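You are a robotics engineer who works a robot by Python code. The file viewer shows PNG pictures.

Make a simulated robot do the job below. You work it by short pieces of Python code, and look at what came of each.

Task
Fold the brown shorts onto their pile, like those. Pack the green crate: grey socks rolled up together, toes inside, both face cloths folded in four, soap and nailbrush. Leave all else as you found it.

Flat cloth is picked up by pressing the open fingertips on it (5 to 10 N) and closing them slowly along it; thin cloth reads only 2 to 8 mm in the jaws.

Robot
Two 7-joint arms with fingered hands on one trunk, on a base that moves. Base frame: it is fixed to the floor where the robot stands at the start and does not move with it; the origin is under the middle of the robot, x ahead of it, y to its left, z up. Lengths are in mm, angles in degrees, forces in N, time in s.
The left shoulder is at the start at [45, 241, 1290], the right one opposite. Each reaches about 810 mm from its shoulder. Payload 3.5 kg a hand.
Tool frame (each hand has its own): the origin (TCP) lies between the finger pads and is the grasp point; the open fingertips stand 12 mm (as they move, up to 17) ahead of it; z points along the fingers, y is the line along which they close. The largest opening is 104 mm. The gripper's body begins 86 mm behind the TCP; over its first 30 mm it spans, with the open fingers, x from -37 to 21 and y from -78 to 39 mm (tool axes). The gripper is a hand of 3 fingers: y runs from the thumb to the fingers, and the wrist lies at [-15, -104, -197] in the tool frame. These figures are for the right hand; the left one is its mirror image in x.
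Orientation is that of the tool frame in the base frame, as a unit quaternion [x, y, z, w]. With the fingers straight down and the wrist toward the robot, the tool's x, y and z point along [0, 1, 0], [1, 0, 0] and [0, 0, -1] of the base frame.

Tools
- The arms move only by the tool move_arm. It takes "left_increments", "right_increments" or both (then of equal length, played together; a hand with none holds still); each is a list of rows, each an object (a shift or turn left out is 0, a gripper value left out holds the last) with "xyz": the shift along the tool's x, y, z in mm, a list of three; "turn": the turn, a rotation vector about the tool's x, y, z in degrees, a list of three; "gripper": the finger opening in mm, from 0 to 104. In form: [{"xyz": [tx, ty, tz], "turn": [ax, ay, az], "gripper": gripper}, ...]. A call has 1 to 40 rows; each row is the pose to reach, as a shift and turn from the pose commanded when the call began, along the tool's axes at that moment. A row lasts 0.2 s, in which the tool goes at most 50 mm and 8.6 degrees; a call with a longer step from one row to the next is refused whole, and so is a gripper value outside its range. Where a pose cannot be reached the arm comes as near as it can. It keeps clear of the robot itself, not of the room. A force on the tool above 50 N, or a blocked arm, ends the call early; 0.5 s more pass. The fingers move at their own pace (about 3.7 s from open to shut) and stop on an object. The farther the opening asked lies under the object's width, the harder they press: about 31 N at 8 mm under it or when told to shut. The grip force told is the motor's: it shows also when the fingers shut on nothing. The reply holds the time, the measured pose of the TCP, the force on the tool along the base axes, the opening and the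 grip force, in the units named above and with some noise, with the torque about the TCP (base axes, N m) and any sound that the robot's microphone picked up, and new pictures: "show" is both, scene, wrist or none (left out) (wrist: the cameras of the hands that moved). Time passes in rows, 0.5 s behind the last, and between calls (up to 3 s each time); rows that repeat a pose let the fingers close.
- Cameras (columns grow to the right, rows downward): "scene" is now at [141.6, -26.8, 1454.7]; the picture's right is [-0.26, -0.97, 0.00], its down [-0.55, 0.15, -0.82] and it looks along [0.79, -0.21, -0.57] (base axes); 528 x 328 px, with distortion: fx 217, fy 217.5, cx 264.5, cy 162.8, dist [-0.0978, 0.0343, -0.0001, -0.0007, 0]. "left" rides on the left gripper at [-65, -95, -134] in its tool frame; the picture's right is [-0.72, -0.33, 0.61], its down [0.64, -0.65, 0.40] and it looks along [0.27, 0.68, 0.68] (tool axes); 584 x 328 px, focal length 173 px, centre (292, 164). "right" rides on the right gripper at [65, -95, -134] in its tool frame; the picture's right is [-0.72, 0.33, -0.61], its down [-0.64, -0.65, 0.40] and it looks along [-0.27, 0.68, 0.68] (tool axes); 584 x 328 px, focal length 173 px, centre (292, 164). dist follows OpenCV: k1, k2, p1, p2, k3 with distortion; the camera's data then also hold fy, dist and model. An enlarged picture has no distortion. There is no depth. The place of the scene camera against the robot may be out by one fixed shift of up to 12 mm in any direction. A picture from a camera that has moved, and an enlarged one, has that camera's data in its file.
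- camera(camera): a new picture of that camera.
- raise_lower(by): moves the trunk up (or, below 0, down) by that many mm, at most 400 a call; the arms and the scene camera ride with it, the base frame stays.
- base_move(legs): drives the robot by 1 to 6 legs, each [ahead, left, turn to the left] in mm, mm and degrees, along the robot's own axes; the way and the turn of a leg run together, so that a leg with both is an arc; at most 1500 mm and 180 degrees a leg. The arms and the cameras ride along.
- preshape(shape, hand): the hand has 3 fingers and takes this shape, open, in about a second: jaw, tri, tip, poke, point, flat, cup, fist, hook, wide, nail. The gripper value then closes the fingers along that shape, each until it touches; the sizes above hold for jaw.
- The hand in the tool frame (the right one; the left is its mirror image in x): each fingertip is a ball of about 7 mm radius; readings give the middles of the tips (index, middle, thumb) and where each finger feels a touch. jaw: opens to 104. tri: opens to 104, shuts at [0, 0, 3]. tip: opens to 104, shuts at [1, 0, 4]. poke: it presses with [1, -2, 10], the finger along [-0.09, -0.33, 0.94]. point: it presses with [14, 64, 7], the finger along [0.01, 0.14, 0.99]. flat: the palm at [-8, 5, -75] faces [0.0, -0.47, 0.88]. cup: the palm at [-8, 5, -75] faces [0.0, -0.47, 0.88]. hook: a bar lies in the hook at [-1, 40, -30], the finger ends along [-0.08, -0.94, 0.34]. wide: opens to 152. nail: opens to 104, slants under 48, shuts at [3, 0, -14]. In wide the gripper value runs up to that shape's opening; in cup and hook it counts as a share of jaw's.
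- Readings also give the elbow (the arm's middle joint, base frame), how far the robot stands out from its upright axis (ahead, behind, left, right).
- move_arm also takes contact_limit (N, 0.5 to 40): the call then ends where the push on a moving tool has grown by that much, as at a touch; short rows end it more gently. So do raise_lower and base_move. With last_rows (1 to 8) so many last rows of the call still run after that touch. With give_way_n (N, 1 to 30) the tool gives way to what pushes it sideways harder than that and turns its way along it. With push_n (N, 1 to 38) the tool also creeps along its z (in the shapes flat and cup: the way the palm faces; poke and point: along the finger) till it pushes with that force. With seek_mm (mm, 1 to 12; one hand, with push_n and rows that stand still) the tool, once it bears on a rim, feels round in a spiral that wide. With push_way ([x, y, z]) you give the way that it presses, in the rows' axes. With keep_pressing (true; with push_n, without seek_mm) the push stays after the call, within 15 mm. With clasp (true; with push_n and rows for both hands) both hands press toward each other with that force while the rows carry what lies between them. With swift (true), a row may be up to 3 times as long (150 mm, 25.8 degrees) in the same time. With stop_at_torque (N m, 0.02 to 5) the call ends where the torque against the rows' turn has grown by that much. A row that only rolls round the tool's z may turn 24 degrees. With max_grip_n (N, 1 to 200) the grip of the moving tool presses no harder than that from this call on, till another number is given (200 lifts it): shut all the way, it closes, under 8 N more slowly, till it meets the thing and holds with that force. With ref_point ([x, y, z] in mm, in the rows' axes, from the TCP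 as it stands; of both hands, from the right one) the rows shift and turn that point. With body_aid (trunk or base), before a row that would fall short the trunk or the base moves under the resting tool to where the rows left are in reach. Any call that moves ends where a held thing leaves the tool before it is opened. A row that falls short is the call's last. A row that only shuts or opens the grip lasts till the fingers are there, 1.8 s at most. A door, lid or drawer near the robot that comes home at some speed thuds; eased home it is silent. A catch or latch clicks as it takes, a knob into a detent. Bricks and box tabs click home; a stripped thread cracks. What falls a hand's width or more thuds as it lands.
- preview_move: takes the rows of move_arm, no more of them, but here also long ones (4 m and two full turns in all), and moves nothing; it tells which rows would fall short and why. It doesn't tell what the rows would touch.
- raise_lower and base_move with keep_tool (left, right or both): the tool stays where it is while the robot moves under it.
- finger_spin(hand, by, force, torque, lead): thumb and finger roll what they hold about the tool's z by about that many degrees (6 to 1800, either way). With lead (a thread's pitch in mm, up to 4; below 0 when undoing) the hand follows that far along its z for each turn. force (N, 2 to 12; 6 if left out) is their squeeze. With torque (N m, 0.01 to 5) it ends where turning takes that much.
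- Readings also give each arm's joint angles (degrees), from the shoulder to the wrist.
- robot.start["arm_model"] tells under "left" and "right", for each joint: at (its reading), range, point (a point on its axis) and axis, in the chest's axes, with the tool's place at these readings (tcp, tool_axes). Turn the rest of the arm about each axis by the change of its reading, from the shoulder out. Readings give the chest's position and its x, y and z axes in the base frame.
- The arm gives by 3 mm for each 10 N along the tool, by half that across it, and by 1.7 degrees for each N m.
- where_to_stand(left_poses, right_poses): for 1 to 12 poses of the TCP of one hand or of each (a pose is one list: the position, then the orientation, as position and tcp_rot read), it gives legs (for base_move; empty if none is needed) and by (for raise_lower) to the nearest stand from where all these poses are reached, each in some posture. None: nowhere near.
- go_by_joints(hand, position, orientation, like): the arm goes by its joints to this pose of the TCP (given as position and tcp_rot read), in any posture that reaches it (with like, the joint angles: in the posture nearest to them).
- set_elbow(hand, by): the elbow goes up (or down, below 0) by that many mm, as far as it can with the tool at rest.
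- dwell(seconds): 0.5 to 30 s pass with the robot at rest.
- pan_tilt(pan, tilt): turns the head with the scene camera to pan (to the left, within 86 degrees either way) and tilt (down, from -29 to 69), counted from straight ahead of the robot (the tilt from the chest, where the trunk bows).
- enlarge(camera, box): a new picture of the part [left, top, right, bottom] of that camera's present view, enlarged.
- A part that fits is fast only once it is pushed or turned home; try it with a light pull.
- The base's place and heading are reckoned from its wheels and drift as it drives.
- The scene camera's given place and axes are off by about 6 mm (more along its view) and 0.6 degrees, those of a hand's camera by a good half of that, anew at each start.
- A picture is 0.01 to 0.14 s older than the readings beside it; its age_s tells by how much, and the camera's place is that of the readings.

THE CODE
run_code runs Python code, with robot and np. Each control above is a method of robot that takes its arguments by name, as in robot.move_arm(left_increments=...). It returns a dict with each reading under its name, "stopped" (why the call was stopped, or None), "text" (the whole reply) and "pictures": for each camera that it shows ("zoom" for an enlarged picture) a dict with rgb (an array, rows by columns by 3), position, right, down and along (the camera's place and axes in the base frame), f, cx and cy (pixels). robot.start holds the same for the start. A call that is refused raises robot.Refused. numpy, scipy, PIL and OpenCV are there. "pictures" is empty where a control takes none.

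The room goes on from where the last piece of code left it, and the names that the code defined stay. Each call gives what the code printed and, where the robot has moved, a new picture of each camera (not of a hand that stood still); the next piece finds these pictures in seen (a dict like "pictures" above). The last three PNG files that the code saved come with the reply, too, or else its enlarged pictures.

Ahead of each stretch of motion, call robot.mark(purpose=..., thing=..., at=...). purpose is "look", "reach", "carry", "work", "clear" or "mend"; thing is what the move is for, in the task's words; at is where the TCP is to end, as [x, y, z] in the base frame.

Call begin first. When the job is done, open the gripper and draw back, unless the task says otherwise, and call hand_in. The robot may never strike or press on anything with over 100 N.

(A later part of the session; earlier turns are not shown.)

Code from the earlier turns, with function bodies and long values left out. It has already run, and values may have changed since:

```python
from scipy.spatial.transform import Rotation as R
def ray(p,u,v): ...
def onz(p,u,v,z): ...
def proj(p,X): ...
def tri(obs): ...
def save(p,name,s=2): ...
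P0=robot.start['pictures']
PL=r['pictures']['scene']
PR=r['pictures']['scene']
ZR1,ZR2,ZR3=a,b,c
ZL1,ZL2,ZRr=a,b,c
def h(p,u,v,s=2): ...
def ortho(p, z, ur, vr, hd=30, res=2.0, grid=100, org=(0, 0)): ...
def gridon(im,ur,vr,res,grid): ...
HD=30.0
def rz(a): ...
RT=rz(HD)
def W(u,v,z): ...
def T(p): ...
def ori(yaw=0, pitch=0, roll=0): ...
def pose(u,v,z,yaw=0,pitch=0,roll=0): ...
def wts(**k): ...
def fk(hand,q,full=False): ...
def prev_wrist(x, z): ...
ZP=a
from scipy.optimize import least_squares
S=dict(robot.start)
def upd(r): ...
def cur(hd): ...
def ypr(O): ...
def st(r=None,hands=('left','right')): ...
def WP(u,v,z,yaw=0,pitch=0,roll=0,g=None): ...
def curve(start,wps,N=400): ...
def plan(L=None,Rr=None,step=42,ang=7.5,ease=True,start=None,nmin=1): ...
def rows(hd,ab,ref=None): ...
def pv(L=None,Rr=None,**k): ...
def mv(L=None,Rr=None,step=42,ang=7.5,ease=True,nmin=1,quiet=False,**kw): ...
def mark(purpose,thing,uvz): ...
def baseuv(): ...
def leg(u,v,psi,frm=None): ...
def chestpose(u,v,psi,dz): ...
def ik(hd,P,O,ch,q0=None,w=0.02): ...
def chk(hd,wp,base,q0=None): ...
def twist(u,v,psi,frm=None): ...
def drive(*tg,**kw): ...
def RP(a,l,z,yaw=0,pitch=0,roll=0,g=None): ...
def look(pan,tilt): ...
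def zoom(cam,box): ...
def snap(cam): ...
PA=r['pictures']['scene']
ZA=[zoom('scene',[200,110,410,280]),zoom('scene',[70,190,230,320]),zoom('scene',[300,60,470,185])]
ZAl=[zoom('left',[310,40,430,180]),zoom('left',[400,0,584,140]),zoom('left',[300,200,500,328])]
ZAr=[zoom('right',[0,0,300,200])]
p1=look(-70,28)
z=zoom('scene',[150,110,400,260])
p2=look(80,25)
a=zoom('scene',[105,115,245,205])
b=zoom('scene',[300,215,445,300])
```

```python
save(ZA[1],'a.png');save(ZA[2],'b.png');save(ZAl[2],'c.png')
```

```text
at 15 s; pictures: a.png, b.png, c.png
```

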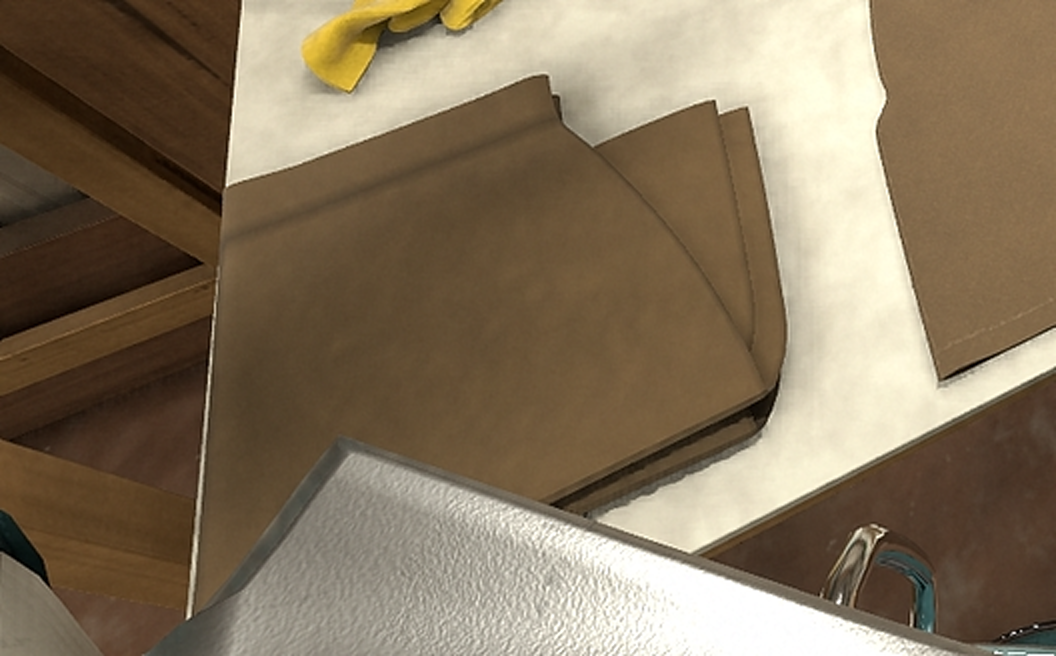

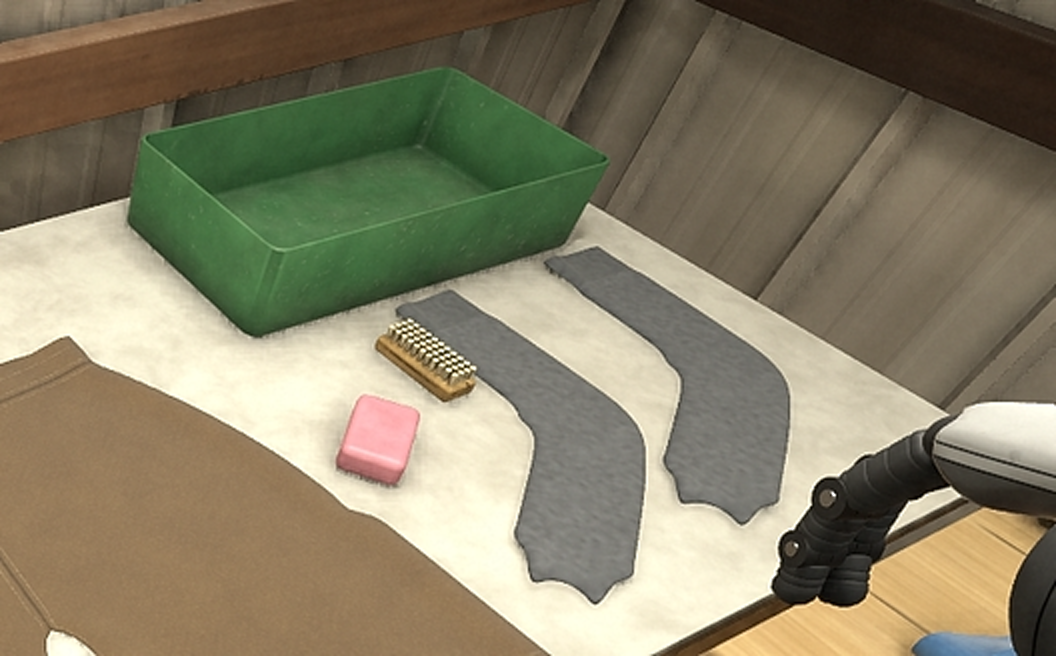

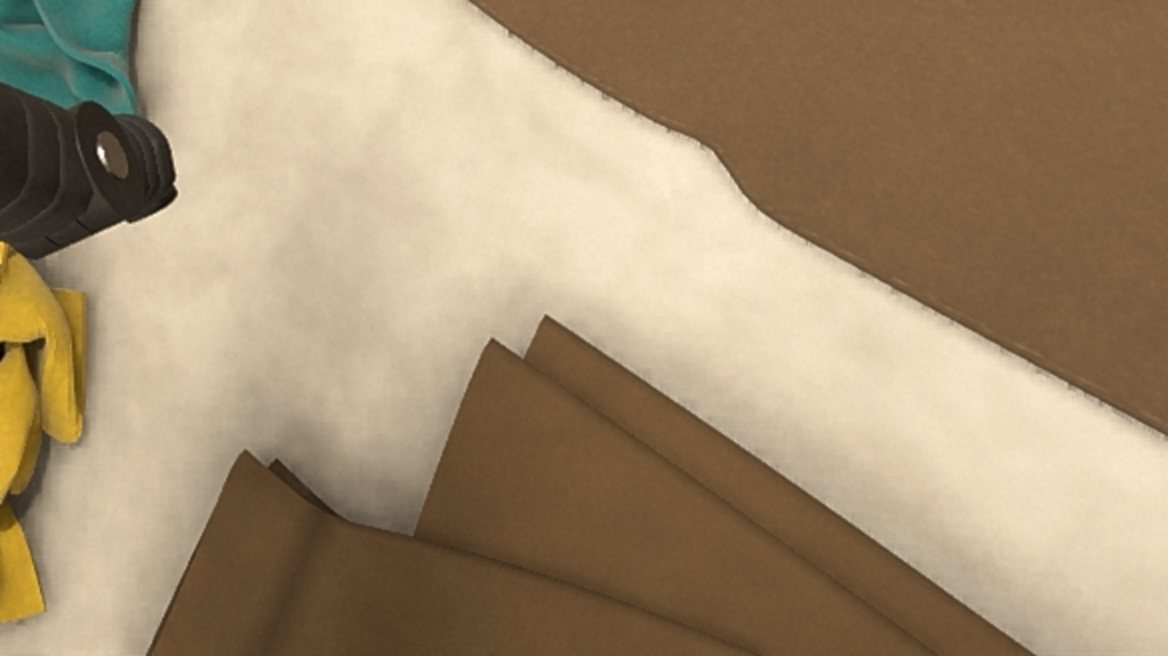

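```python
def tag(p,cam,stand,head): p['cam']=cam;p['stand']=stand;p['head']=head;return p
for p in ZA+[PA]: tag(p,'scene',1,-9.7)
for p in ZAl: tag(p,'left',1,-9.7)
for p in ZAr: tag(p,'right',1,-9.7)
for p in (ZR1,ZR3,PR,PL,P0['scene']): tag(p,'scene',0,0)
for p in (ZL1,ZL2,ZP): tag(p,'left',0,0)
tag(ZRr,'right',0,0)
OBS={'crotch':[(ZA[0],483,268),(ZAl[0],1069,327),(ZAr[0],597,363),(ZA[2],52,629),(ZL1,364,577)],
'seamT':[(ZA[0],379,126),(ZAl[0],596,320),(ZAr[0],640,196)],
'wL':[(ZA[0],203,135),(ZAl[0],393,545),(ZAr[0],412,19)],
'wR':[(ZA[0],494,50),(ZAl[0],617,95),(ZAr[0],817,252),(ZA[2],68,336),(ZL1,278,405)],
'hLi':[(ZA[0],562,445),(ZAr[0],480,553),(ZL2,832,93),(PL,769,446)],
'hRi':[(ZA[0],628,412),(ZAr[0],598,572),(ZL1,545,591),(ZRr,67,217),(PR,183,544)],
'hRo':[(ZA[0],861,295),(ZAr[0],910,620),(ZL1,679,297),(ZRr,497,402),(ZR3,765,535)],
'hLo':[(ZA[0],246,600),(ZA[1],940,381),(ZL2,655,459),(PL,609,402),(ZP,1017,284)],
'nL':[(ZA[0],204,377),(ZAl[2],712,150),(ZA[1],886,102)],
'crNL':[(ZA[2],275,250),(ZAr[0],966,290),(ZL1,328,247),(ZRr,580,82),(ZR3,212,376)],
'crFL':[(ZA[2],142,139),(ZAr[0],955,198),(ZL1,234,267)],
'p1':[(ZA[1],715,100),(ZAl[2],491,338),(ZP,606,94)],
'p2':[(ZA[1],747,107),(ZAl[2],545,315),(ZP,642,73)],
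'pw':[(ZA[1],548,75),(ZAl[2],245,450),(ZP,445,200)],
'pwl':[(ZA[1],224,188),(ZP,238,578)],
'pfold':[(ZA[1],770,388),(ZP,812,462)],
'toe1':[(ZA[0],890,249),(ZA[2],596,604),(ZL1,626,265),(ZRr,545,373),(ZR3,717,486)],
'toe2':[(ZA[2],742,525),(ZL1,691,115),(ZRr,684,435),(ZR3,821,338)]}
def corr(p,c,drift=None):
    q=dict(p);B=np.array([p['right'],p['down'],p['along']]).T
    pos=np.array(p['position'])+B@c[3:6]
    if len(c)>6: pos=pos+rz(p['head'])@c[6:9]
    B=B@R.from_rotvec(np.radians(c[:3])).as_matrix()
    if drift is not None: M=rz(drift[2]);pos=M@pos+[drift[0],drift[1],0];B=M@B
    q['position']=pos;q['right'],q['down'],q['along']=B.T;return q
names=list(OBS);X0=np.array([tri([h(*o) for o in OBS[n]])[0] for n in names])
def unpack(x): return {'scene':x[:9],'left':x[9:15],'right':x[15:21]},x[21:24],x[24:].reshape(-1,3)
sig=np.r_[[.4]*3,4,4,7,5,5,5,[.25]*3,2,2,3,[.25]*3,2,2,3,8,8,.6]
def res(x):
    C,dr,X=unpack(x);o=[x[:24]/sig]
    for n,Xi in zip(names,X):
        for p,u,v in OBS[n]:
            q=corr(p,C[p['cam']],dr if p['stand']==0 else None);_,uu,vv=h(p,u,v)
            o.append((proj(q,Xi)[0]-[uu,vv])/max(.6,p['f']/700))
    return np.concatenate(o)
s=least_squares(res,np.r_[np.zeros(24),X0.ravel()],loss='soft_l1')
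CAL,dr,X=unpack(s.x)
np.set_printoptions(precision=2);print(CAL,dr,np.sqrt(np.mean(s.fun[24:]**2)));np.set_printoptions(precision=1)
PT={n:T(x) for n,x in zip(names,X)}
for n in names: print(n,PT[n])
```

```text
{'scene': array([-0.24,  0.23, -0.08, -1.35,  2.99, -8.8 , -5.46,  4.23, -0.79]), 'left': array([-0.22,  0.27, -0.42,  0.51,  0.87, -0.05]), 'right': array([ 0.04,  0.19, -0.11,  1.52, -0.36,  0.51])} [5.14 5.46 0.2 ] 3.951158294480934
crotch [ 777.2 -274.8  805.2]
seamT [1002.  -268.9  808.9]
wL [1060.5  -77.8  817.5]
wR [1066.3 -460.2  814.2]
hLi [ 589.5 -242.3  804.1]
hRi [ 589.4 -311.1  805.9]
hRo [ 595.  -588.5  809.2]
hLo [584.   37.  808.5]
nL [773.6  11.6 804.6]
crNL [1008.  -628.6  898.6]
crFL [1230.6 -633.7  895.8]
p1 [812.1 118.7 819.8]
p2 [799.4  99.8 817.3]
pw [877.4 218.9 822.6]
pwl [877.  412.2 822.4]
pfold [611.5 123.  831.9]
toe1 [ 613.4 -609.4  847.6]
toe2 [ 656.  -797.1  820.6]
at 15 s; pictures: none, as the robot has not moved
```

```python
OBS['toe1']=[(ZA[0],841,230),(ZA[2],532,578),(ZL1,626,265),(ZRr,545,373),(ZR3,717,486)]
OBS['toe2']=[(ZA[2],680,499),(ZL1,691,115),(ZRr,684,435),(ZR3,821,338)]
X0=np.array([tri([h(*o) for o in OBS[n]])[0] for n in names])
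s=least_squares(res,np.r_[np.zeros(24),X0.ravel()],loss='soft_l1')
CAL,dr,X=unpack(s.x)
np.set_printoptions(precision=2);print(CAL,dr,np.sqrt(np.mean(s.fun[24:]**2)));np.set_printoptions(precision=1)
PT={n:T(x) for n,x in zip(names,X)}
i=24
for n in names:
    k=len(OBS[n]);print(n,PT[n],np.linalg.norm(s.fun[i:i+2*k].reshape(-1,2),axis=1));i+=2*k
def C(p,cam='scene'):
    q=dict(p);q['head']=S['robot x, y, heading'][2];return corr(q,CAL[cam])
save(ortho(C(PA),805,(520,1280),(-1150,450),res=1.3),'a.png',1)
```

```text
{'scene': array([ -0.32,   0.36,  -0.07,  -3.69,   2.73, -10.24,  -4.08,   4.27,  -0.06]), 'left': array([-0.25,  0.17, -0.38,  0.68,  0.79,  1.25]), 'right': array([ 0.02,  0.18, -0.11,  2.4 , -0.42,  0.16])} [5.25 4.31 0.25] 0.8704319237383105
crotch [ 779.  -275.2  803.2] [1.4 0.7 0.6 0.3 0.5]
seamT [1004.3 -269.4  807.1] [0.3 0.5 0.5]
wL [1062.3  -77.5  816.5] [1.2 0.8 0.4]
wR [1069.2 -461.8  811.9] [0.8 0.7 1.5 0.3 1.4]
hLi [ 589.9 -242.6  803.8] [0.2 0.8 0.9 0.9]
hRi [ 590.  -311.7  805.3] [0.9 0.2 1.  0.3 0.4]
hRo [ 595.5 -589.1  809.4] [0.4 0.9 1.4 0.9 1.2]
hLo [585.4  37.6 806.7] [0.2 0.9 1.8 1.2 0.4]
nL [775.1  12.  803.8] [1.5 0.1 2.5]
crNL [1009.4 -629.5  898.4] [1.1 7.8 1.7 0.2 0.4]
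crFL [1229.4 -633.2  896.6] [0.1 0.2 0.2]
p1 [813.4 119.1 819.3] [0.4 0.1 0.2]
p2 [800.8 100.2 816.8] [0.3 0.1 0.1]
pw [878.6 219.3 822.5] [0.4 0.1 0.5]
pwl [877.9 412.8 822.7] [0.2 0.2]
pfold [613.4 124.3 829.7] [0.6 0.4]
toe1 [ 666.3 -640.3  802.7] [0.9 0.5 0.3 0.5 0.6]
toe2 [ 678.5 -820.3  802.7] [0.3 0.2 0.4 0.5]
at 15 s; pictures: a.png
```

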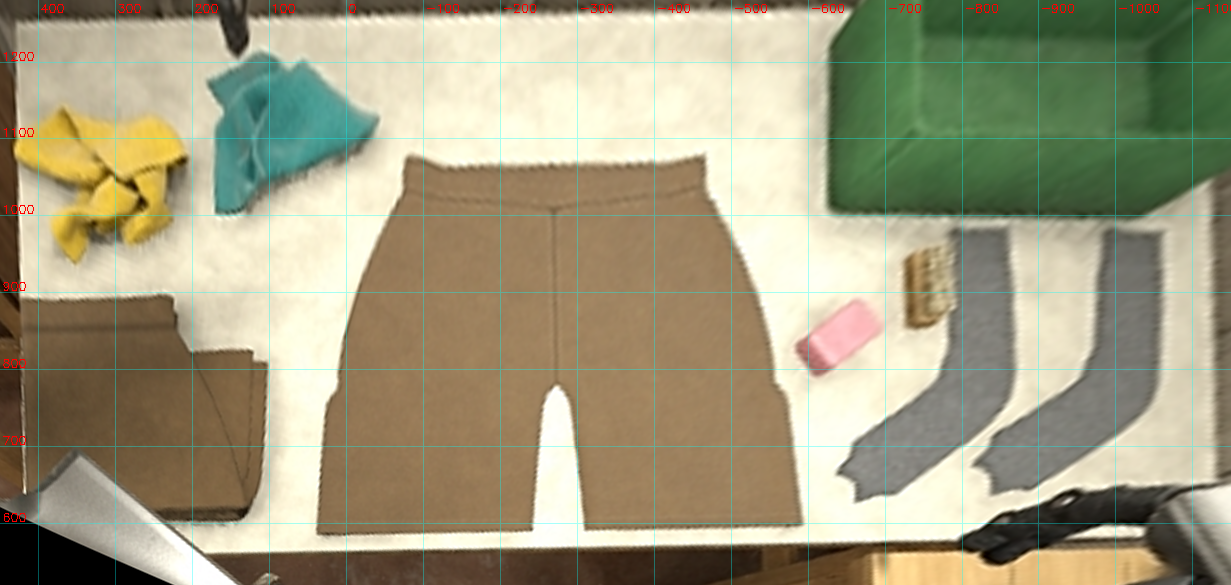

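```python
upd(robot.pan_tilt(pan=20,tilt=45))
mark('reach','brown shorts',(1030,-105,830))
r=upd(robot.raise_lower(by=-180));st(r);print(S['chest axes'],S['stands out'],S['trunk travel left (down, up)'])
pv(L=[WP(980,-60,880,-50,g=45),WP(1035,-110,828,-60,g=45)],Rr=[WP(560,-100,900,-25,g=45),WP(622,0,828,-30,g=45)])
```

```text
L uvz [842.1  66.7 951. ] ypr [-30.  -0.   0.] F [-0.6  1.3 -0.4] gap 60.3 grip 0.0 q [57, 84, -32, 139, 64, -84, 62] elb [ 744.  405. 1091.]
R uvz [ 452.6 -377.6  941.3] ypr [-30.  -2.   0.] F [-0.3 -0.2  0. ] gap 59.8 grip 0.0 q [46, 52, -14, 144, 59, -107, 45] elb [ 159. -427.  965.]
base uv [289.9  86.4] psi -39.7 chest [ 347.1   33.9 1111.4] t 19.4
[[0.9626, -0.1636, -0.2157], [0.1676, 0.9859, 0.0], [0.2127, -0.0362, 0.9765]] [500.0, 240.0, 610.0, 550.0] [-205.0, 549.0]
12 rows: right hand would fall short: row 1, 2, 3, 4, 5, 6, 7, 8, 9, 10, 11, 12 (row 1: joint 4 at its end (1 is at the shoulder); short by 17.0 mm and 0.0 degrees; the last pose is in reach with the trunk moved by 100.0 mm; with body_aid the robot looks for a place from which the rows are in reach)
at 19 s; pictures: scene, right, left
```

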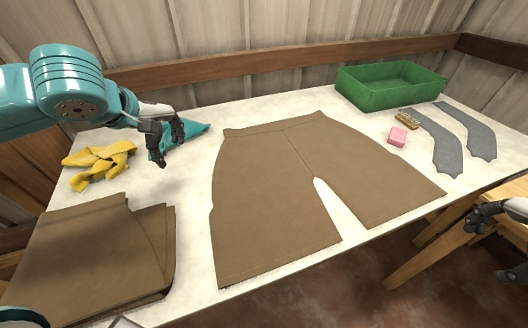

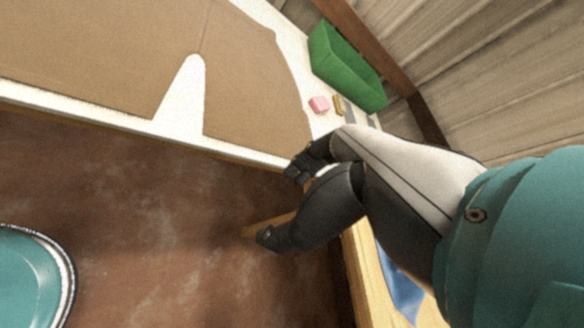

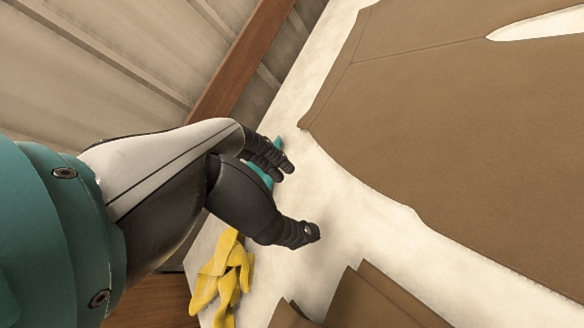

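```python
def chestpose(u,v,psi,dz):
    fw=25-0.29*dz;pit=4-0.047*dz
    Rc=rz(HD+psi)@R.from_euler('y',pit,degrees=True).as_matrix()
    return W(u,v,0)+rz(HD+psi)@np.array([fw,0,1291+dz]),Rc
Lw=[WP(930,0,920,-40,g=45),WP(1010,-80,870,-55,g=45),WP(1035,-108,832,-60,g=45)]
Rw=[WP(640,-330,900,-20,g=45),WP(680,-130,870,-10,g=45),WP(625,2,832,0,g=45)]
pv(L=Lw,Rr=Rw)
for yw in(-30,-15,15,30):
    pv(L=Lw,Rr=Rw[:2]+[WP(625,2,832,yw,g=45)])
```

```text
15 rows: right hand would fall short: row 15 (row 15: the arm would meet the robot's body; short by 3.0 mm and 0.0 degrees; the last pose is in reach with the trunk moved by 50.0 mm; with body_aid the robot looks for a place from which the rows are in reach)
15 rows: right hand would fall short: row 15 (row 15: the arm would meet the robot's body; short by 15.0 mm and 2.0 degrees; the last pose is in reach with the trunk moved by 50.0 mm; with body_aid the robot looks for a place from which the rows are in reach)
15 rows: right hand would fall short: row 15 (row 15: the arm would meet the robot's body; short by 15.0 mm and 0.0 degrees; the last pose is in reach with the trunk moved by 100.0 mm; with body_aid the robot looks for a place from which the rows are in reach)
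15 rows: right hand would fall short: row 15 (row 15: the arm would meet the robot's body; short by 13.0 mm and 2.0 degrees; the last pose is in reach with the trunk moved by 50.0 mm; with body_aid the robot looks for a place from which the rows are in reach)
17 rows: right hand would fall short: row 17 (row 17: the arm would meet the robot's body; short by 10.0 mm and 3.0 degrees; the last pose is in reach with the trunk moved by 50.0 mm; with body_aid the robot looks for a place from which the rows are in reach)
at 19 s; pictures: scene
```

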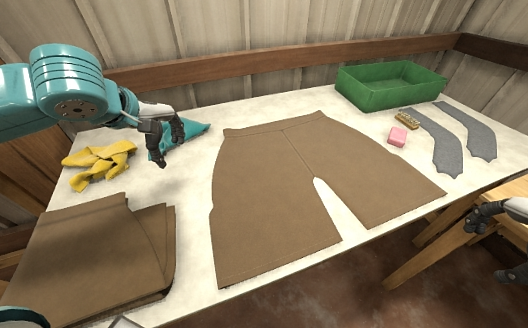

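```python
for (u,v,yw) in[(645,5,0),(655,5,-10),(655,5,-25),(670,5,-30),(660,8,0)]:
    print(u,v,yw)
    pv(L=Lw+[WP(1035,-112,815,-60),WP(1035,-140,890,-45)],Rr=Rw[:2]+[WP(u,v,832,yw,g=45),WP(u,v,815,yw),WP(u,v-80,940,yw)])
```

```text
645 5 0
19 rows: every row is in reach
655 5 -10
19 rows: every row is in reach
655 5 -25
19 rows: every row is in reach
670 5 -30
19 rows: every row is in reach
660 8 0
19 rows: every row is in reach
at 19 s; pictures: scene
```

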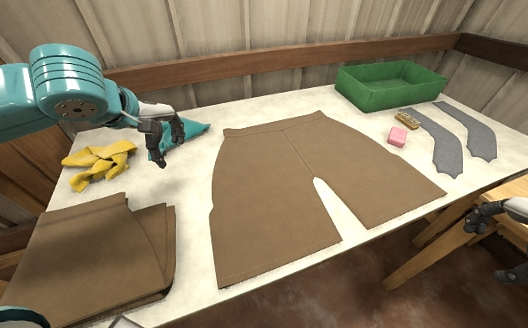

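```python
Lw=[WP(930,0,920,-40,g=45),WP(1005,-80,870,-55,g=45),WP(1026,-112,832,-60,g=45)]
Rw=[WP(640,-330,900,-20,g=45),WP(680,-130,870,-20,g=45),WP(648,2,832,-25,g=45)]
r=mv(L=Lw,Rr=Rw)
print(S['left_fingertips'],S['right_fingertips'])
def tips(hd):
    p,O=cur(hd);return np.array([T(p+O@np.array(t)) for t in S[hd+'_fingertips']])
print(tips('left'),tips('right'))
```

```text
L uvz [1025.6 -112.6  830.7] ypr [-60.  -0.  -0.] F [-0.3  0.2  0.4] gap 45.0 grip 0.1 q [72, 37, -44, 62, 62, -63, -9] elb [798. 188. 997.]
R uvz [648.9   1.9 831.5] ypr [-25.   0.   0.] F [-0.2 -0.6 -0.1] gap 45.0 grip 0.1 q [80, -17, -94, 105, 33, -107, 98] elb [ 481. -239.  997.]
base uv [289.9  86.3] psi -39.7 chest [ 347.4   33.7 1110.6] t 22.9
  > left joints allow a turn about the tool's z of: [30.0, -100.0]
  > right joints allow a turn about the tool's z of: [10.0, -160.0]
[[-5.4, 28.4, 4.4], [11.0, 28.5, 4.1], [-0.6, -30.6, 3.2]] [[6.6, 29.0, 4.5], [-11.0, 29.5, 3.5], [0.1, -30.6, 3.2]]
[[1035.  -139.9  826.2]
 [1049.3 -131.9  826.5]
 [1009.9  -86.3  827.6]] [[678.   -4.3 827.2]
 [671.1 -20.4 828.1]
 [621.2  14.8 828.2]]
at 23 s; pictures: scene, right, left
```

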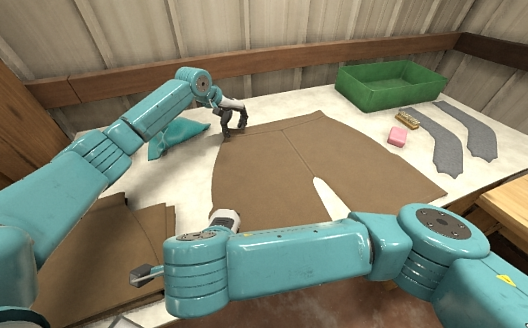

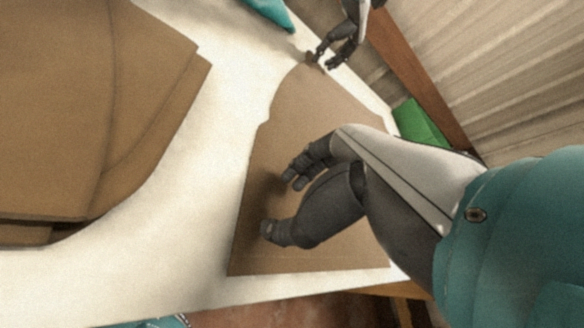

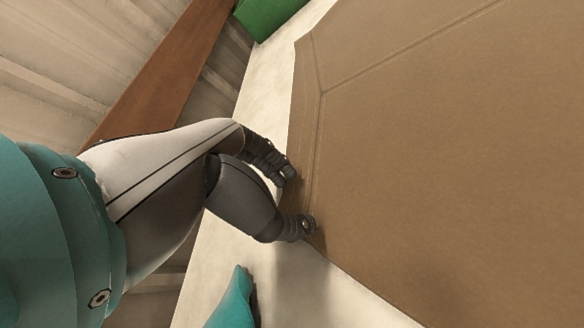

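```python
def pinch(hands,g0=45,down=8,wait=6,keep=None,f=7,rate=4,hold=3,g1=0,**kw):
    inc={}
    gs=list(np.arange(g0-rate,g1-1e-6,-rate))
    if gs[-1]>g1: gs.append(g1)
    for hd in hands:
        k=(keep or {}).get(hd,0);dn=down[hd] if isinstance(down,dict) else down
        rw=[{'xyz':[0,0,dn*min(1,(i+1)/2)],'gripper':float(g0)} for i in range(wait)]
        for g in gs+[g1]*hold: rw.append({'xyz':[0,float(k*(g0-max(g,6))/2),dn],'gripper':float(g)})
        inc[hd+'_increments']=rw
    r=upd(robot.move_arm(**inc,push_n=f,**kw));st(r,hands);return r
r=upd(robot.move_arm(left_increments=[{'xyz':[0,0,min(8,4*(i+1))]} for i in range(6)],right_increments=[{'xyz':[0,0,min(8,4*(i+1))]} for i in range(6)],push_n=7));st(r);print(r['text'][-900:])
```

```text
L uvz [1026.  -112.7  813.3] ypr [-60.   0.  -0.] F [-0.1  1.1  6. ] gap 45.0 grip 0.1 q [70, 36, -44, 61, 62, -61, -10] elb [794. 188. 989.]
R uvz [648.7   2.4 812.2] ypr [-25.   0.   0.] F [-0.6 -1.3  8.9] gap 45.2 grip 0.1 q [78, -17, -96, 104, 30, -104, 99] elb [ 478. -239.  988.]
base uv [289.9  86.4] psi -39.7 chest [ 346.3   34.1 1111. ] t 24.3
  > left joints allow a turn about the tool's z of: [30.0, -100.0]
  > right joints allow a turn about the tool's z of: [20.0, -160.0]
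0.7, -10.3]
left_elbow: [594.0, 560.0, 989.0]
right_position: [560.6, 326.4, 812.2]
right_tcp_rot: [0.674, 0.739, 0.004, 0.0]
right_wrist_force: [0.1, -1.4, 8.9]
right_mean force: [-0.01, -0.29, 1.84]
right_wrist_torque: [-0.01, 0.21, 0.03]
right_finger_gap: 45.2
right_grasp_force: 0.1
right_shape: jaw
right_fingertips: [[6.6, 29.0, 4.5], [-10.7, 29.5, 4.5], [-0.4, -30.9, 2.5]]
right_joint angles: [78.1, -16.6, -96.2, 104.0, 30.5, -104.5, 98.8]
right_elbow: [533.0, 32.0, 988.0]
left joints allow a turn about the tool's z of: [30.0, -100.0]
right joints allow a turn about the tool's z of: [20.0, -160.0]
trunk travel left (down, up): [-205.0, 549.0]
robot x, y, heading: [207.9, 219.8, -9.7]
stands out: [760.0, 240.0, 480.0, 310.0]
chest position: [282.8, 202.7, 1111.0]
chest axes: [[0.9628, -0.1635, -0.2153], [0.1675, 0.9859, 0.0004], [0.2121, -0.0365, 0.9766]]
head pan, tilt: [20.0, 45.0]
at 24 s; pictures: scene, right, left
```

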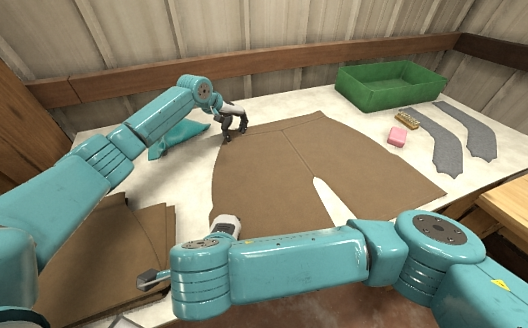

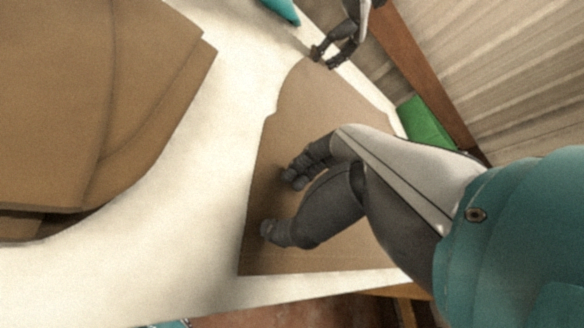

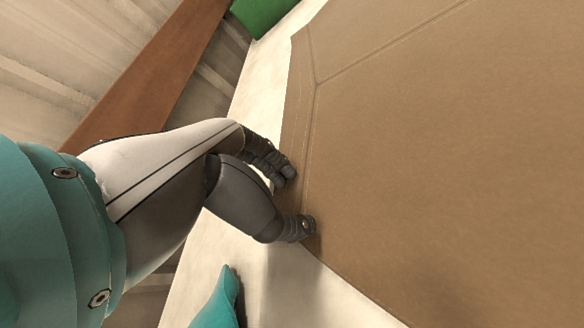

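```python
r=pinch(('left','right'),45,down=0,wait=1,keep={'left':.8,'right':.8})
print([l for l in r['text'].split('\n') if 'touch' in l or 'feel' in l]);print(tips('left'),tips('right'))
save(zoom('left',[240,130,380,270]),'a.png');save(zoom('right',[210,140,350,280]),'b.png')
```

```text
L uvz [1033.5 -126.7  812.8] ypr [-60.   0.  -0.] F [-1.4  0.6  8.6] gap 3.4 grip 31.2 q [73, 33, -44, 54, 62, -60, -13] elb [795. 167. 994.]
R uvz [662.4  -4.9 811.5] ypr [-25.   0.  -0.] F [-0.1 -0.8  6.6] gap 7.3 grip 30.9 q [78, -16, -95, 101, 31, -103, 97] elb [ 478. -240.  990.]
base uv [289.9  86.3] psi -39.8 chest [ 346.2   34.  1110.7] t 28.1
  > left joints allow a turn about the tool's z of: [20.0, -90.0]
  > right joints allow a turn about the tool's z of: [20.0, -150.0]
[]
[[1033.7 -137.4  809.3]
 [1045.9 -124.4  811.8]
 [1031.7 -124.2  812.8]] [[674.3  -3.3 809. ]
 [666.9 -17.6 809.2]
 [658.4  -2.  811. ]]
at 28 s; pictures: scene, right, left, a.png, b.png
```

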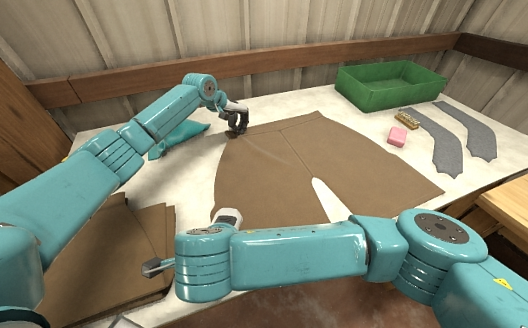

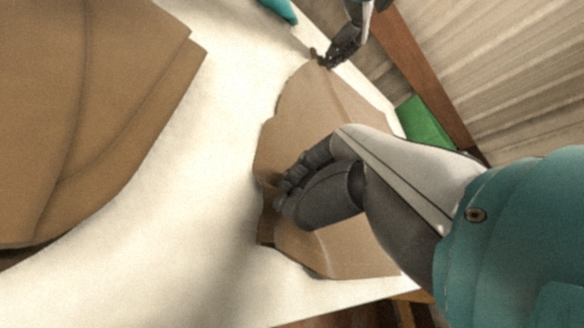

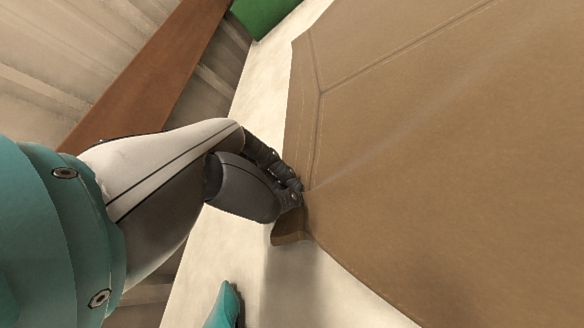

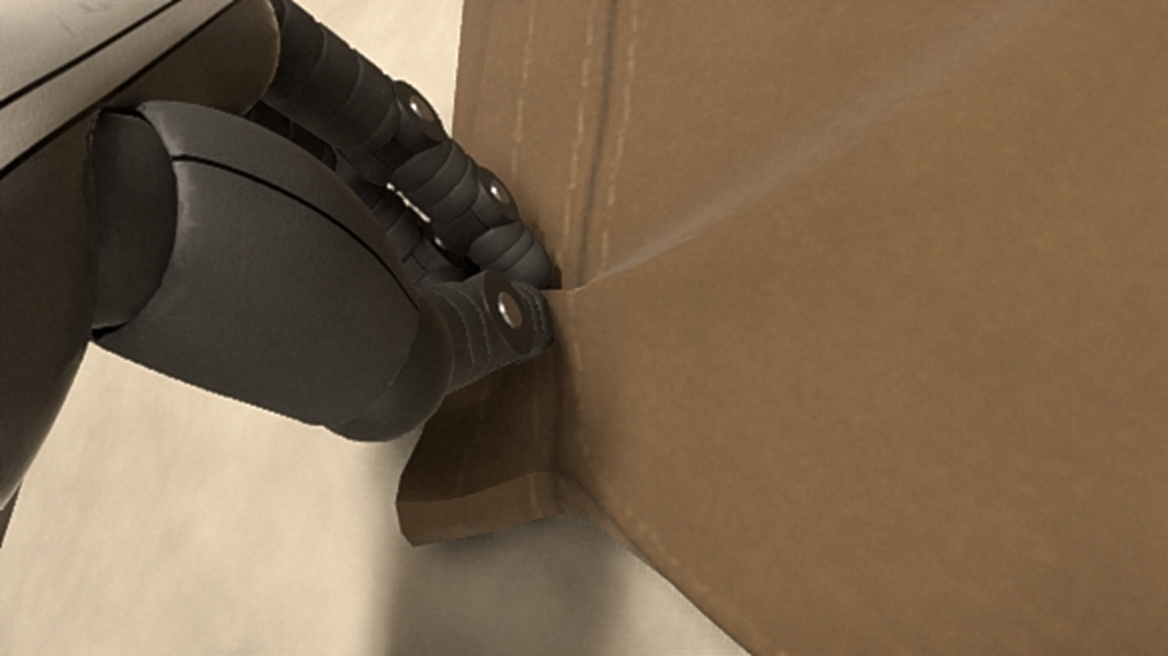

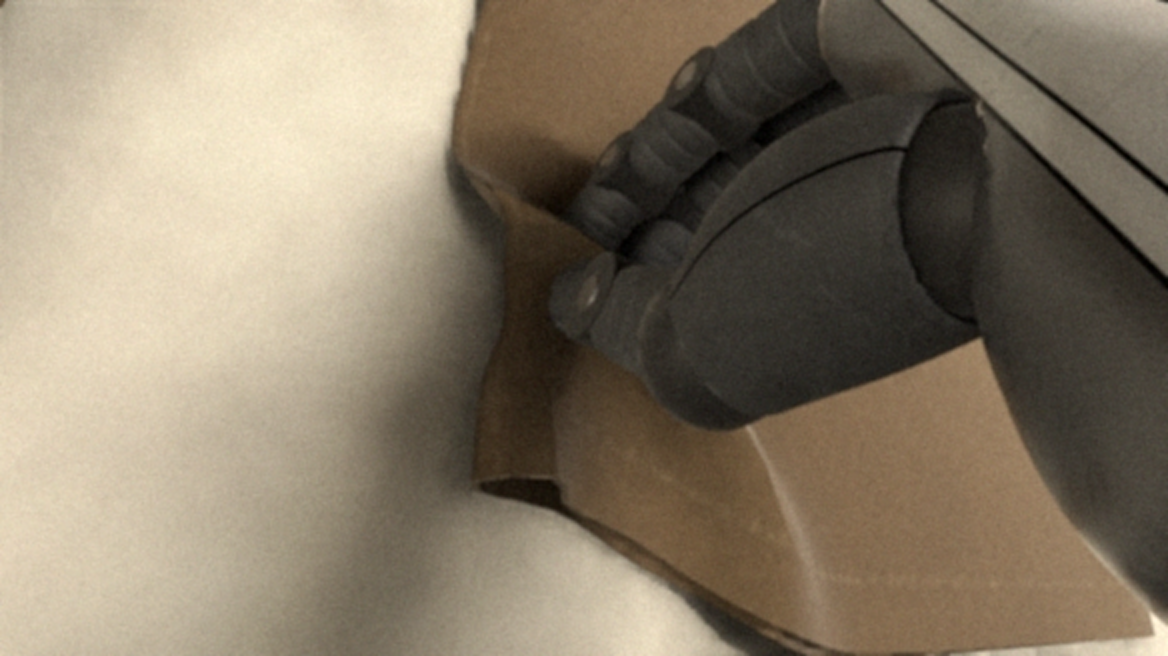

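```python
mark('work','brown shorts',(1033,-150,890))
Lw=[WP(1033,-132,850,-60),WP(1032,-150,892,-60)]
Rw=[WP(664,-45,890,-20),WP(668,-150,980,-10)]
pv(L=Lw,Rr=Rw)
r=mv(L=Lw,Rr=Rw,step=30)
```

```text
7 rows: every row is in reach
L uvz [1031.9 -148.9  886.6] ypr [-60.  -1.   0.] F [-1.2  0.5 -0.9] gap 2.1 grip 30.4 q [82, 31, -45, 54, 60, -69, -9] elb [ 803.  146. 1030.]
R uvz [ 669.7 -150.5  977.1] ypr [-10.  -0.   0.] F [-0.2 -0.6 -0.8] gap 5.7 grip 31.6 q [106, 12, -79, 114, 63, -87, 72] elb [ 418. -382. 1128.]
base uv [289.9  86.4] psi -39.7 chest [ 347.5   33.5 1110. ] t 30.5
  > left joints allow a turn about the tool's z of: [20.0, -90.0]
  > right joints allow a turn about the tool's z of: [120.0, -170.0]
at 31 s; pictures: scene, right, left
```

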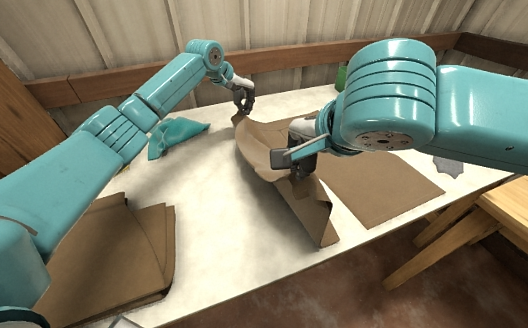

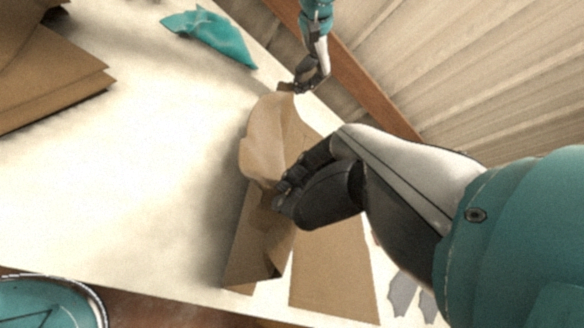

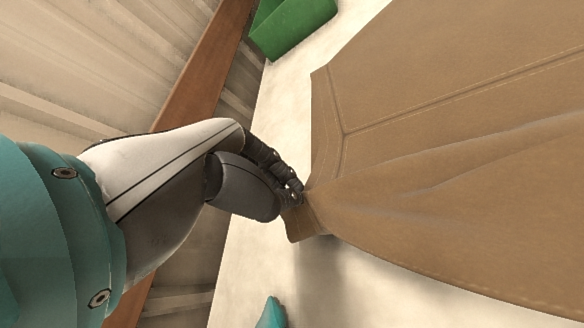

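```python
mark('work','brown shorts',(1032,-385,887))
r=drive((293,-150,-39.7))
```

```text
L uvz [1034.6 -388.   886.8] ypr [-60.  -0.   0.] F [-0.5 -0.1  0.1] gap 1.8 grip 31.1 q [82, 30, -45, 54, 60, -69, -9] elb [ 805.  -93. 1030.]
R uvz [ 672.1 -388.9  975.7] ypr [-10.  -0.   0.] F [ 0.4  0.1 -0.2] gap 5.7 grip 31.0 q [106, 12, -80, 114, 63, -87, 72] elb [ 420. -621. 1127.]
base uv [ 292.8 -155. ] psi -39.6 chest [ 349.9 -205.  1110. ] t 32.7
at 33 s; pictures: scene, right, left
```

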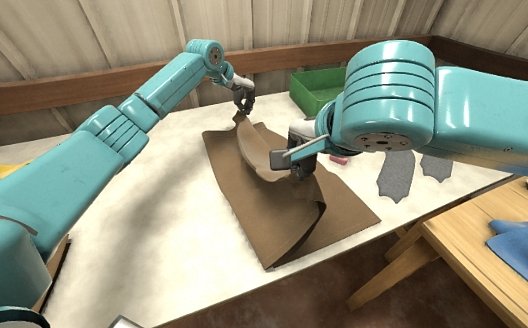

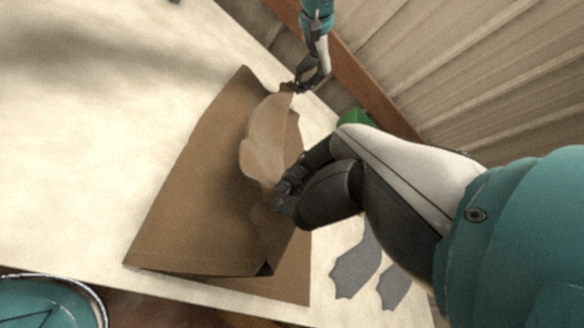

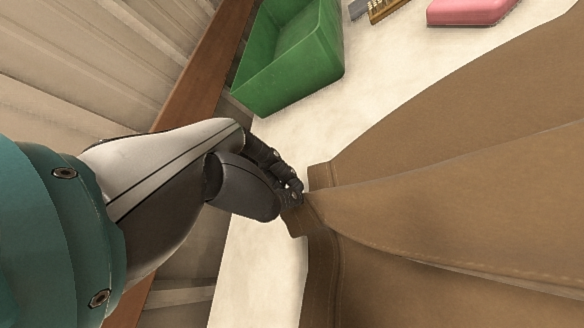

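```python
def multi(views,z,ur,vr,res=1.2,name='a.png',grid=50):
    ims=[ortho(p,z,ur,vr,res=res,grid=grid) for p in views]
    save(np.concatenate(ims,1),name,1)
zs=zoom('scene',[180,90,400,280]);save(zs,'b.png')
multi([C(zs),C(seen['right'],'right'),C(seen['left'],'left')],804,(530,1130),(-650,-130),res=1.2)
```

```text
at 34 s; pictures: b.png, a.png
```

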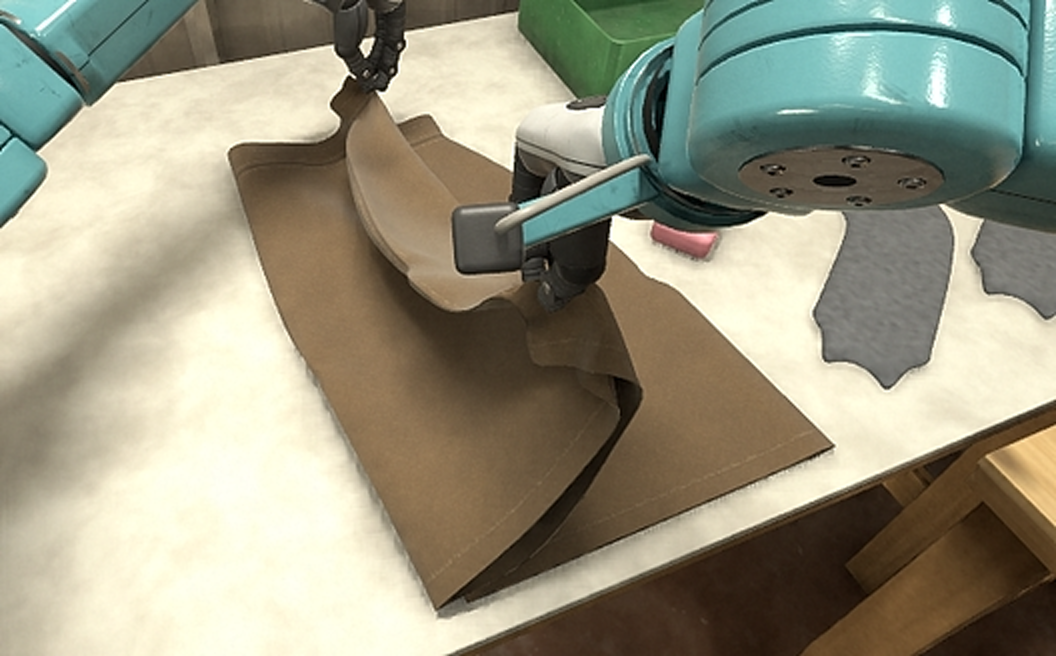

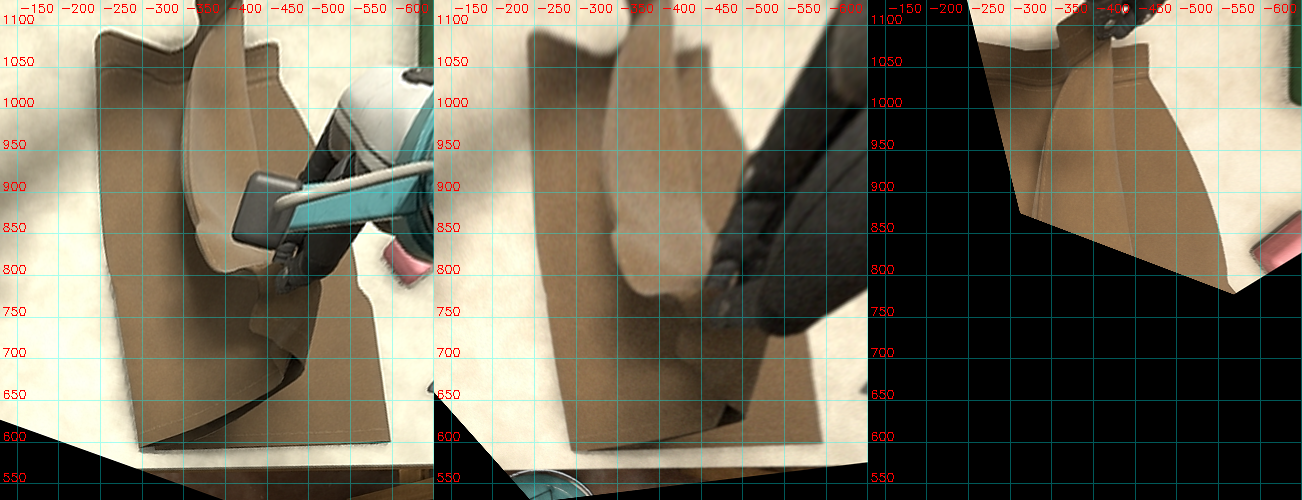

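```python
mark('work','brown shorts',(1037,-428,822))
r=drive((298,-290,-39.6),keep_tool='both')
Lw=[WP(1036,-412,860,-60,0,20),WP(1037,-432,826,-60,0,38)]
Rw=[WP(670,-490,905,10,0,25),WP(668,-560,826,20,0,48)]
pv(L=Lw,Rr=Rw)
for hd,w_ in(('left',Lw[-1]),('right',Rw[-1])): chk(hd,w_,(*baseuv()[0],baseuv()[1],-180),S[hd+'_joint angles'])
```

```text
L uvz [1033.8 -392.   886.2] ypr [-60.  -0.   0.] F [-0.4 -0.6 -0.2] gap 1.8 grip 31.1 q [68, 53, -37, 78, 70, -71, -9] elb [ 804. -104. 1012.]
R uvz [ 671.4 -392.6  975.4] ypr [-10.  -0.   0.] F [ 0.  -0.1 -0.7] gap 5.7 grip 31.1 q [109, -11, -81, 108, 62, -94, 87] elb [ 493. -659. 1141.]
base uv [ 291.8 -296.8] psi -39.9 chest [ 354.4 -343.5 1109. ] t 36.8
9 rows: every row is in reach
l [1037. -432.  826.] [-60.  -0.  38.] err 0.0 q [60, 45, -49, 91, 20, -67, 6] sh [ 520. -174. 1107.] elb [ 787. -137.  968.] wr [ 890. -396.  991.] d 446
r [ 668. -560.  826.] [20.  0. 48.] err 0.0 q [59, 16, -50, 79, 94, -73, -3] sh [ 212. -543. 1107.] elb [ 345. -736.  915.] wr [ 623. -743.  947.] d 485
at 37 s; pictures: scene, right, left
```

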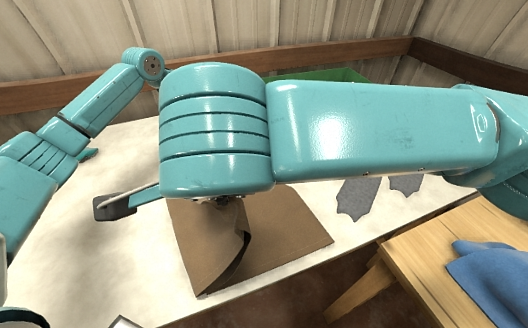

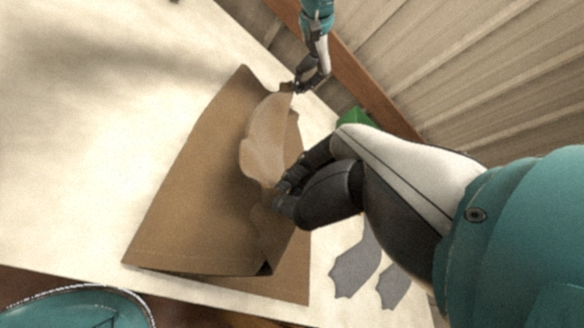

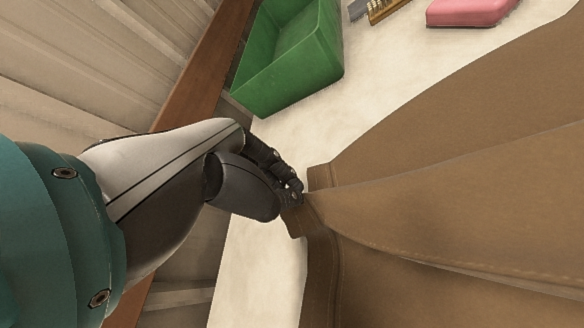

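```python
def WU(u,v,z,yaw=0,lv=0,lu=0,g=None):
    # lv>0: fingers lean toward +V ; lu>0: fingers lean toward +U
    M=R.from_rotvec(np.radians([lv,-lu,0])).as_matrix()
    return (W(u,v,z),RT@M@RT.T@ori(yaw),g)
def camz(hd,w): 
    c=np.array([65 if hd=='right' else -65,-95,-134.]);return T(w[0]+w[1]@c)
Lw=[WU(1036,-412,860,-60,18),WU(1037,-434,826,-55,35)]
Rw=[WU(670,-490,905,5,25),WU(668,-562,826,15,45)]
pv(L=Lw,Rr=Rw)
for hd,w_ in(('left',Lw[-1]),('right',Rw[-1])): chk(hd,w_,(*baseuv()[0],baseuv()[1],-180),S[hd+'_joint angles']);print(camz(hd,w_))
```

```text
8 rows: every row is in reach
l [1037. -434.  826.] [-60. -30.  19.] err 0.0 q [85, 26, -59, 45, 45, -84, -8] sh [ 520. -174. 1107.] elb [ 801. -263. 1036.] wr [ 989. -470. 1042.] d 558
[ 929.3 -477.7  959. ]
r [ 668. -562.  826.] [21. 15. 43.] err 0.1 q [55, 27, -55, 93, 94, -52, -2] sh [ 212. -543. 1107.] elb [ 294. -760.  911.] wr [ 571. -731.  936.] d 440
[ 559.4 -629.7  947.8]
at 37 s; pictures: scene
```

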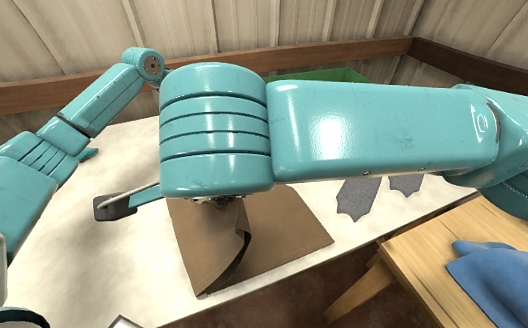

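```python
r=mv(L=Lw,Rr=Rw,step=40)
save(zoom('scene',[140,90,370,310]),'a.png')
```

```text
L uvz [1037.  -433.7  826.3] ypr [-60. -30.  19.] F [-0.7  0.5 -1.4] gap 1.8 grip 30.8 q [85, 25, -58, 44, 44, -85, -8] elb [ 803. -264. 1034.]
R uvz [ 668.1 -561.6  826. ] ypr [21. 15. 43.] F [-1.3 -4.5 -0.4] gap 3.4 grip 31.1 q [67, 33, -73, 94, 108, -39, -5] elb [ 298. -792.  955.]
base uv [ 291.7 -296.6] psi -39.9 chest [ 354.2 -343.1 1108.8] t 39.4
  > left joints allow a turn about the tool's z of: [20.0, -70.0]
  > right joints allow a turn about the tool's z of: [180.0, -90.0]
at 39 s; pictures: scene, right, left, a.png
```

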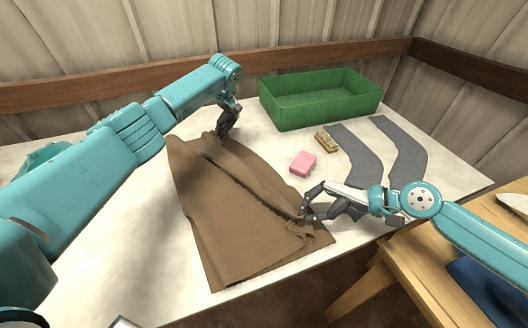

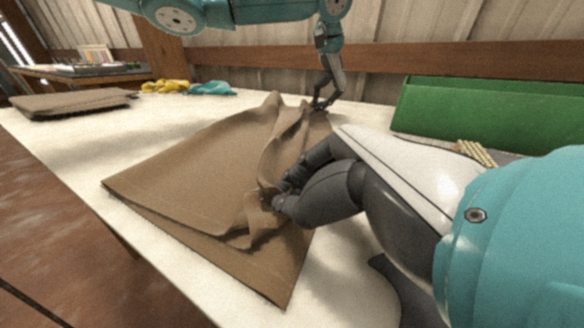

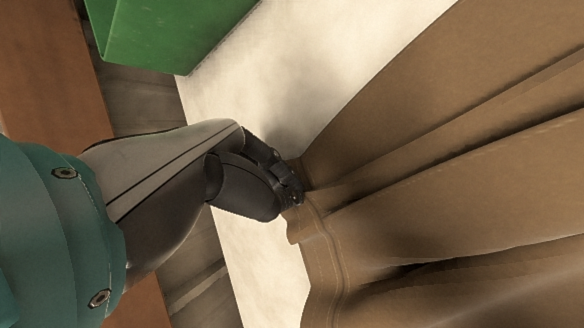

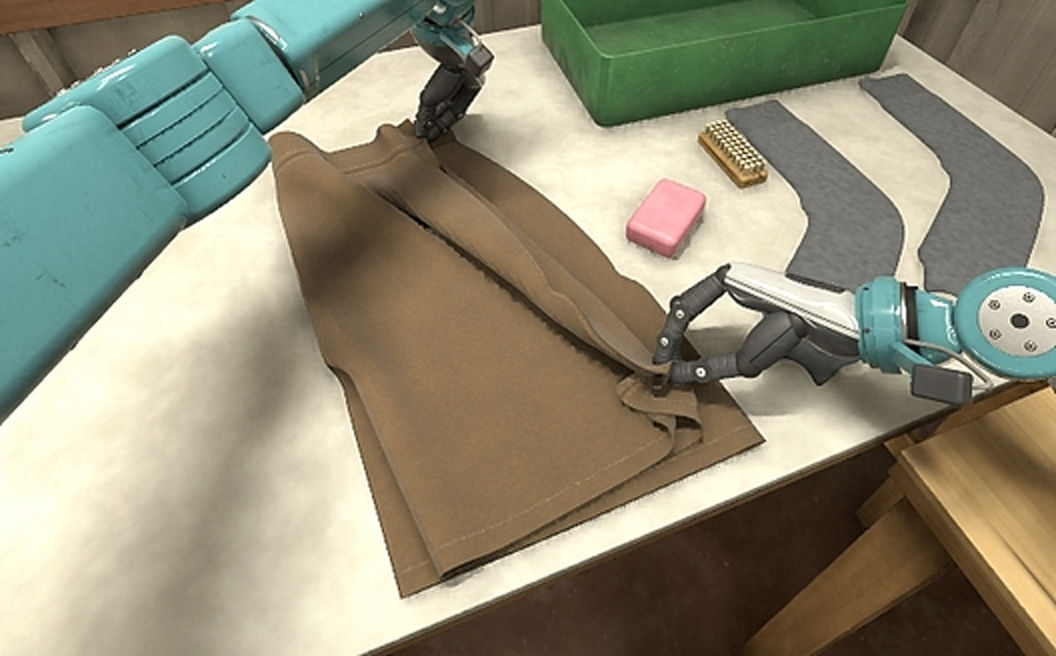

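```python
mark('clear','brown shorts',(1020,-440,900))
def opn(hands,g,n=4,**kw):
    r=upd(robot.move_arm(**{hd+'_increments':[{'gripper':float(g)}] for hd in hands},**kw));return r
r=opn(('left','right'),30)
r=mv(L=[WU(1025,-445,870,-55,25,g=45),WU(1000,-420,920,-55,5,g=45)],Rr=[WU(660,-590,860,10,35,g=45),WU(655,-620,920,5,10,g=45)])
save(zoom('scene',[140,90,370,310]),'a.png')
```

```text
L uvz [ 999.4 -419.6  920.3] ypr [-55.  -4.   3.] F [-0.5  0.2 -0.5] gap 45.0 grip 0.1 q [72, 49, -38, 86, 60, -82, 6] elb [ 811. -126. 1018.]
R uvz [ 655.1 -620.2  920.3] ypr [ 5.  1. 10.] F [-1.  -1.5  0.1] gap 44.2 grip 0.0 q [98, 36, -84, 114, 74, -58, 40] elb [ 316. -827. 1088.]
base uv [ 291.8 -296.6] psi -39.9 chest [ 354.3 -343.3 1108.5] t 42.7
  > left joints allow a turn about the tool's z of: [70.0, -130.0]
  > right joints allow a turn about the tool's z of: [180.0, -180.0]
at 43 s; pictures: scene, right, left, a.png
```

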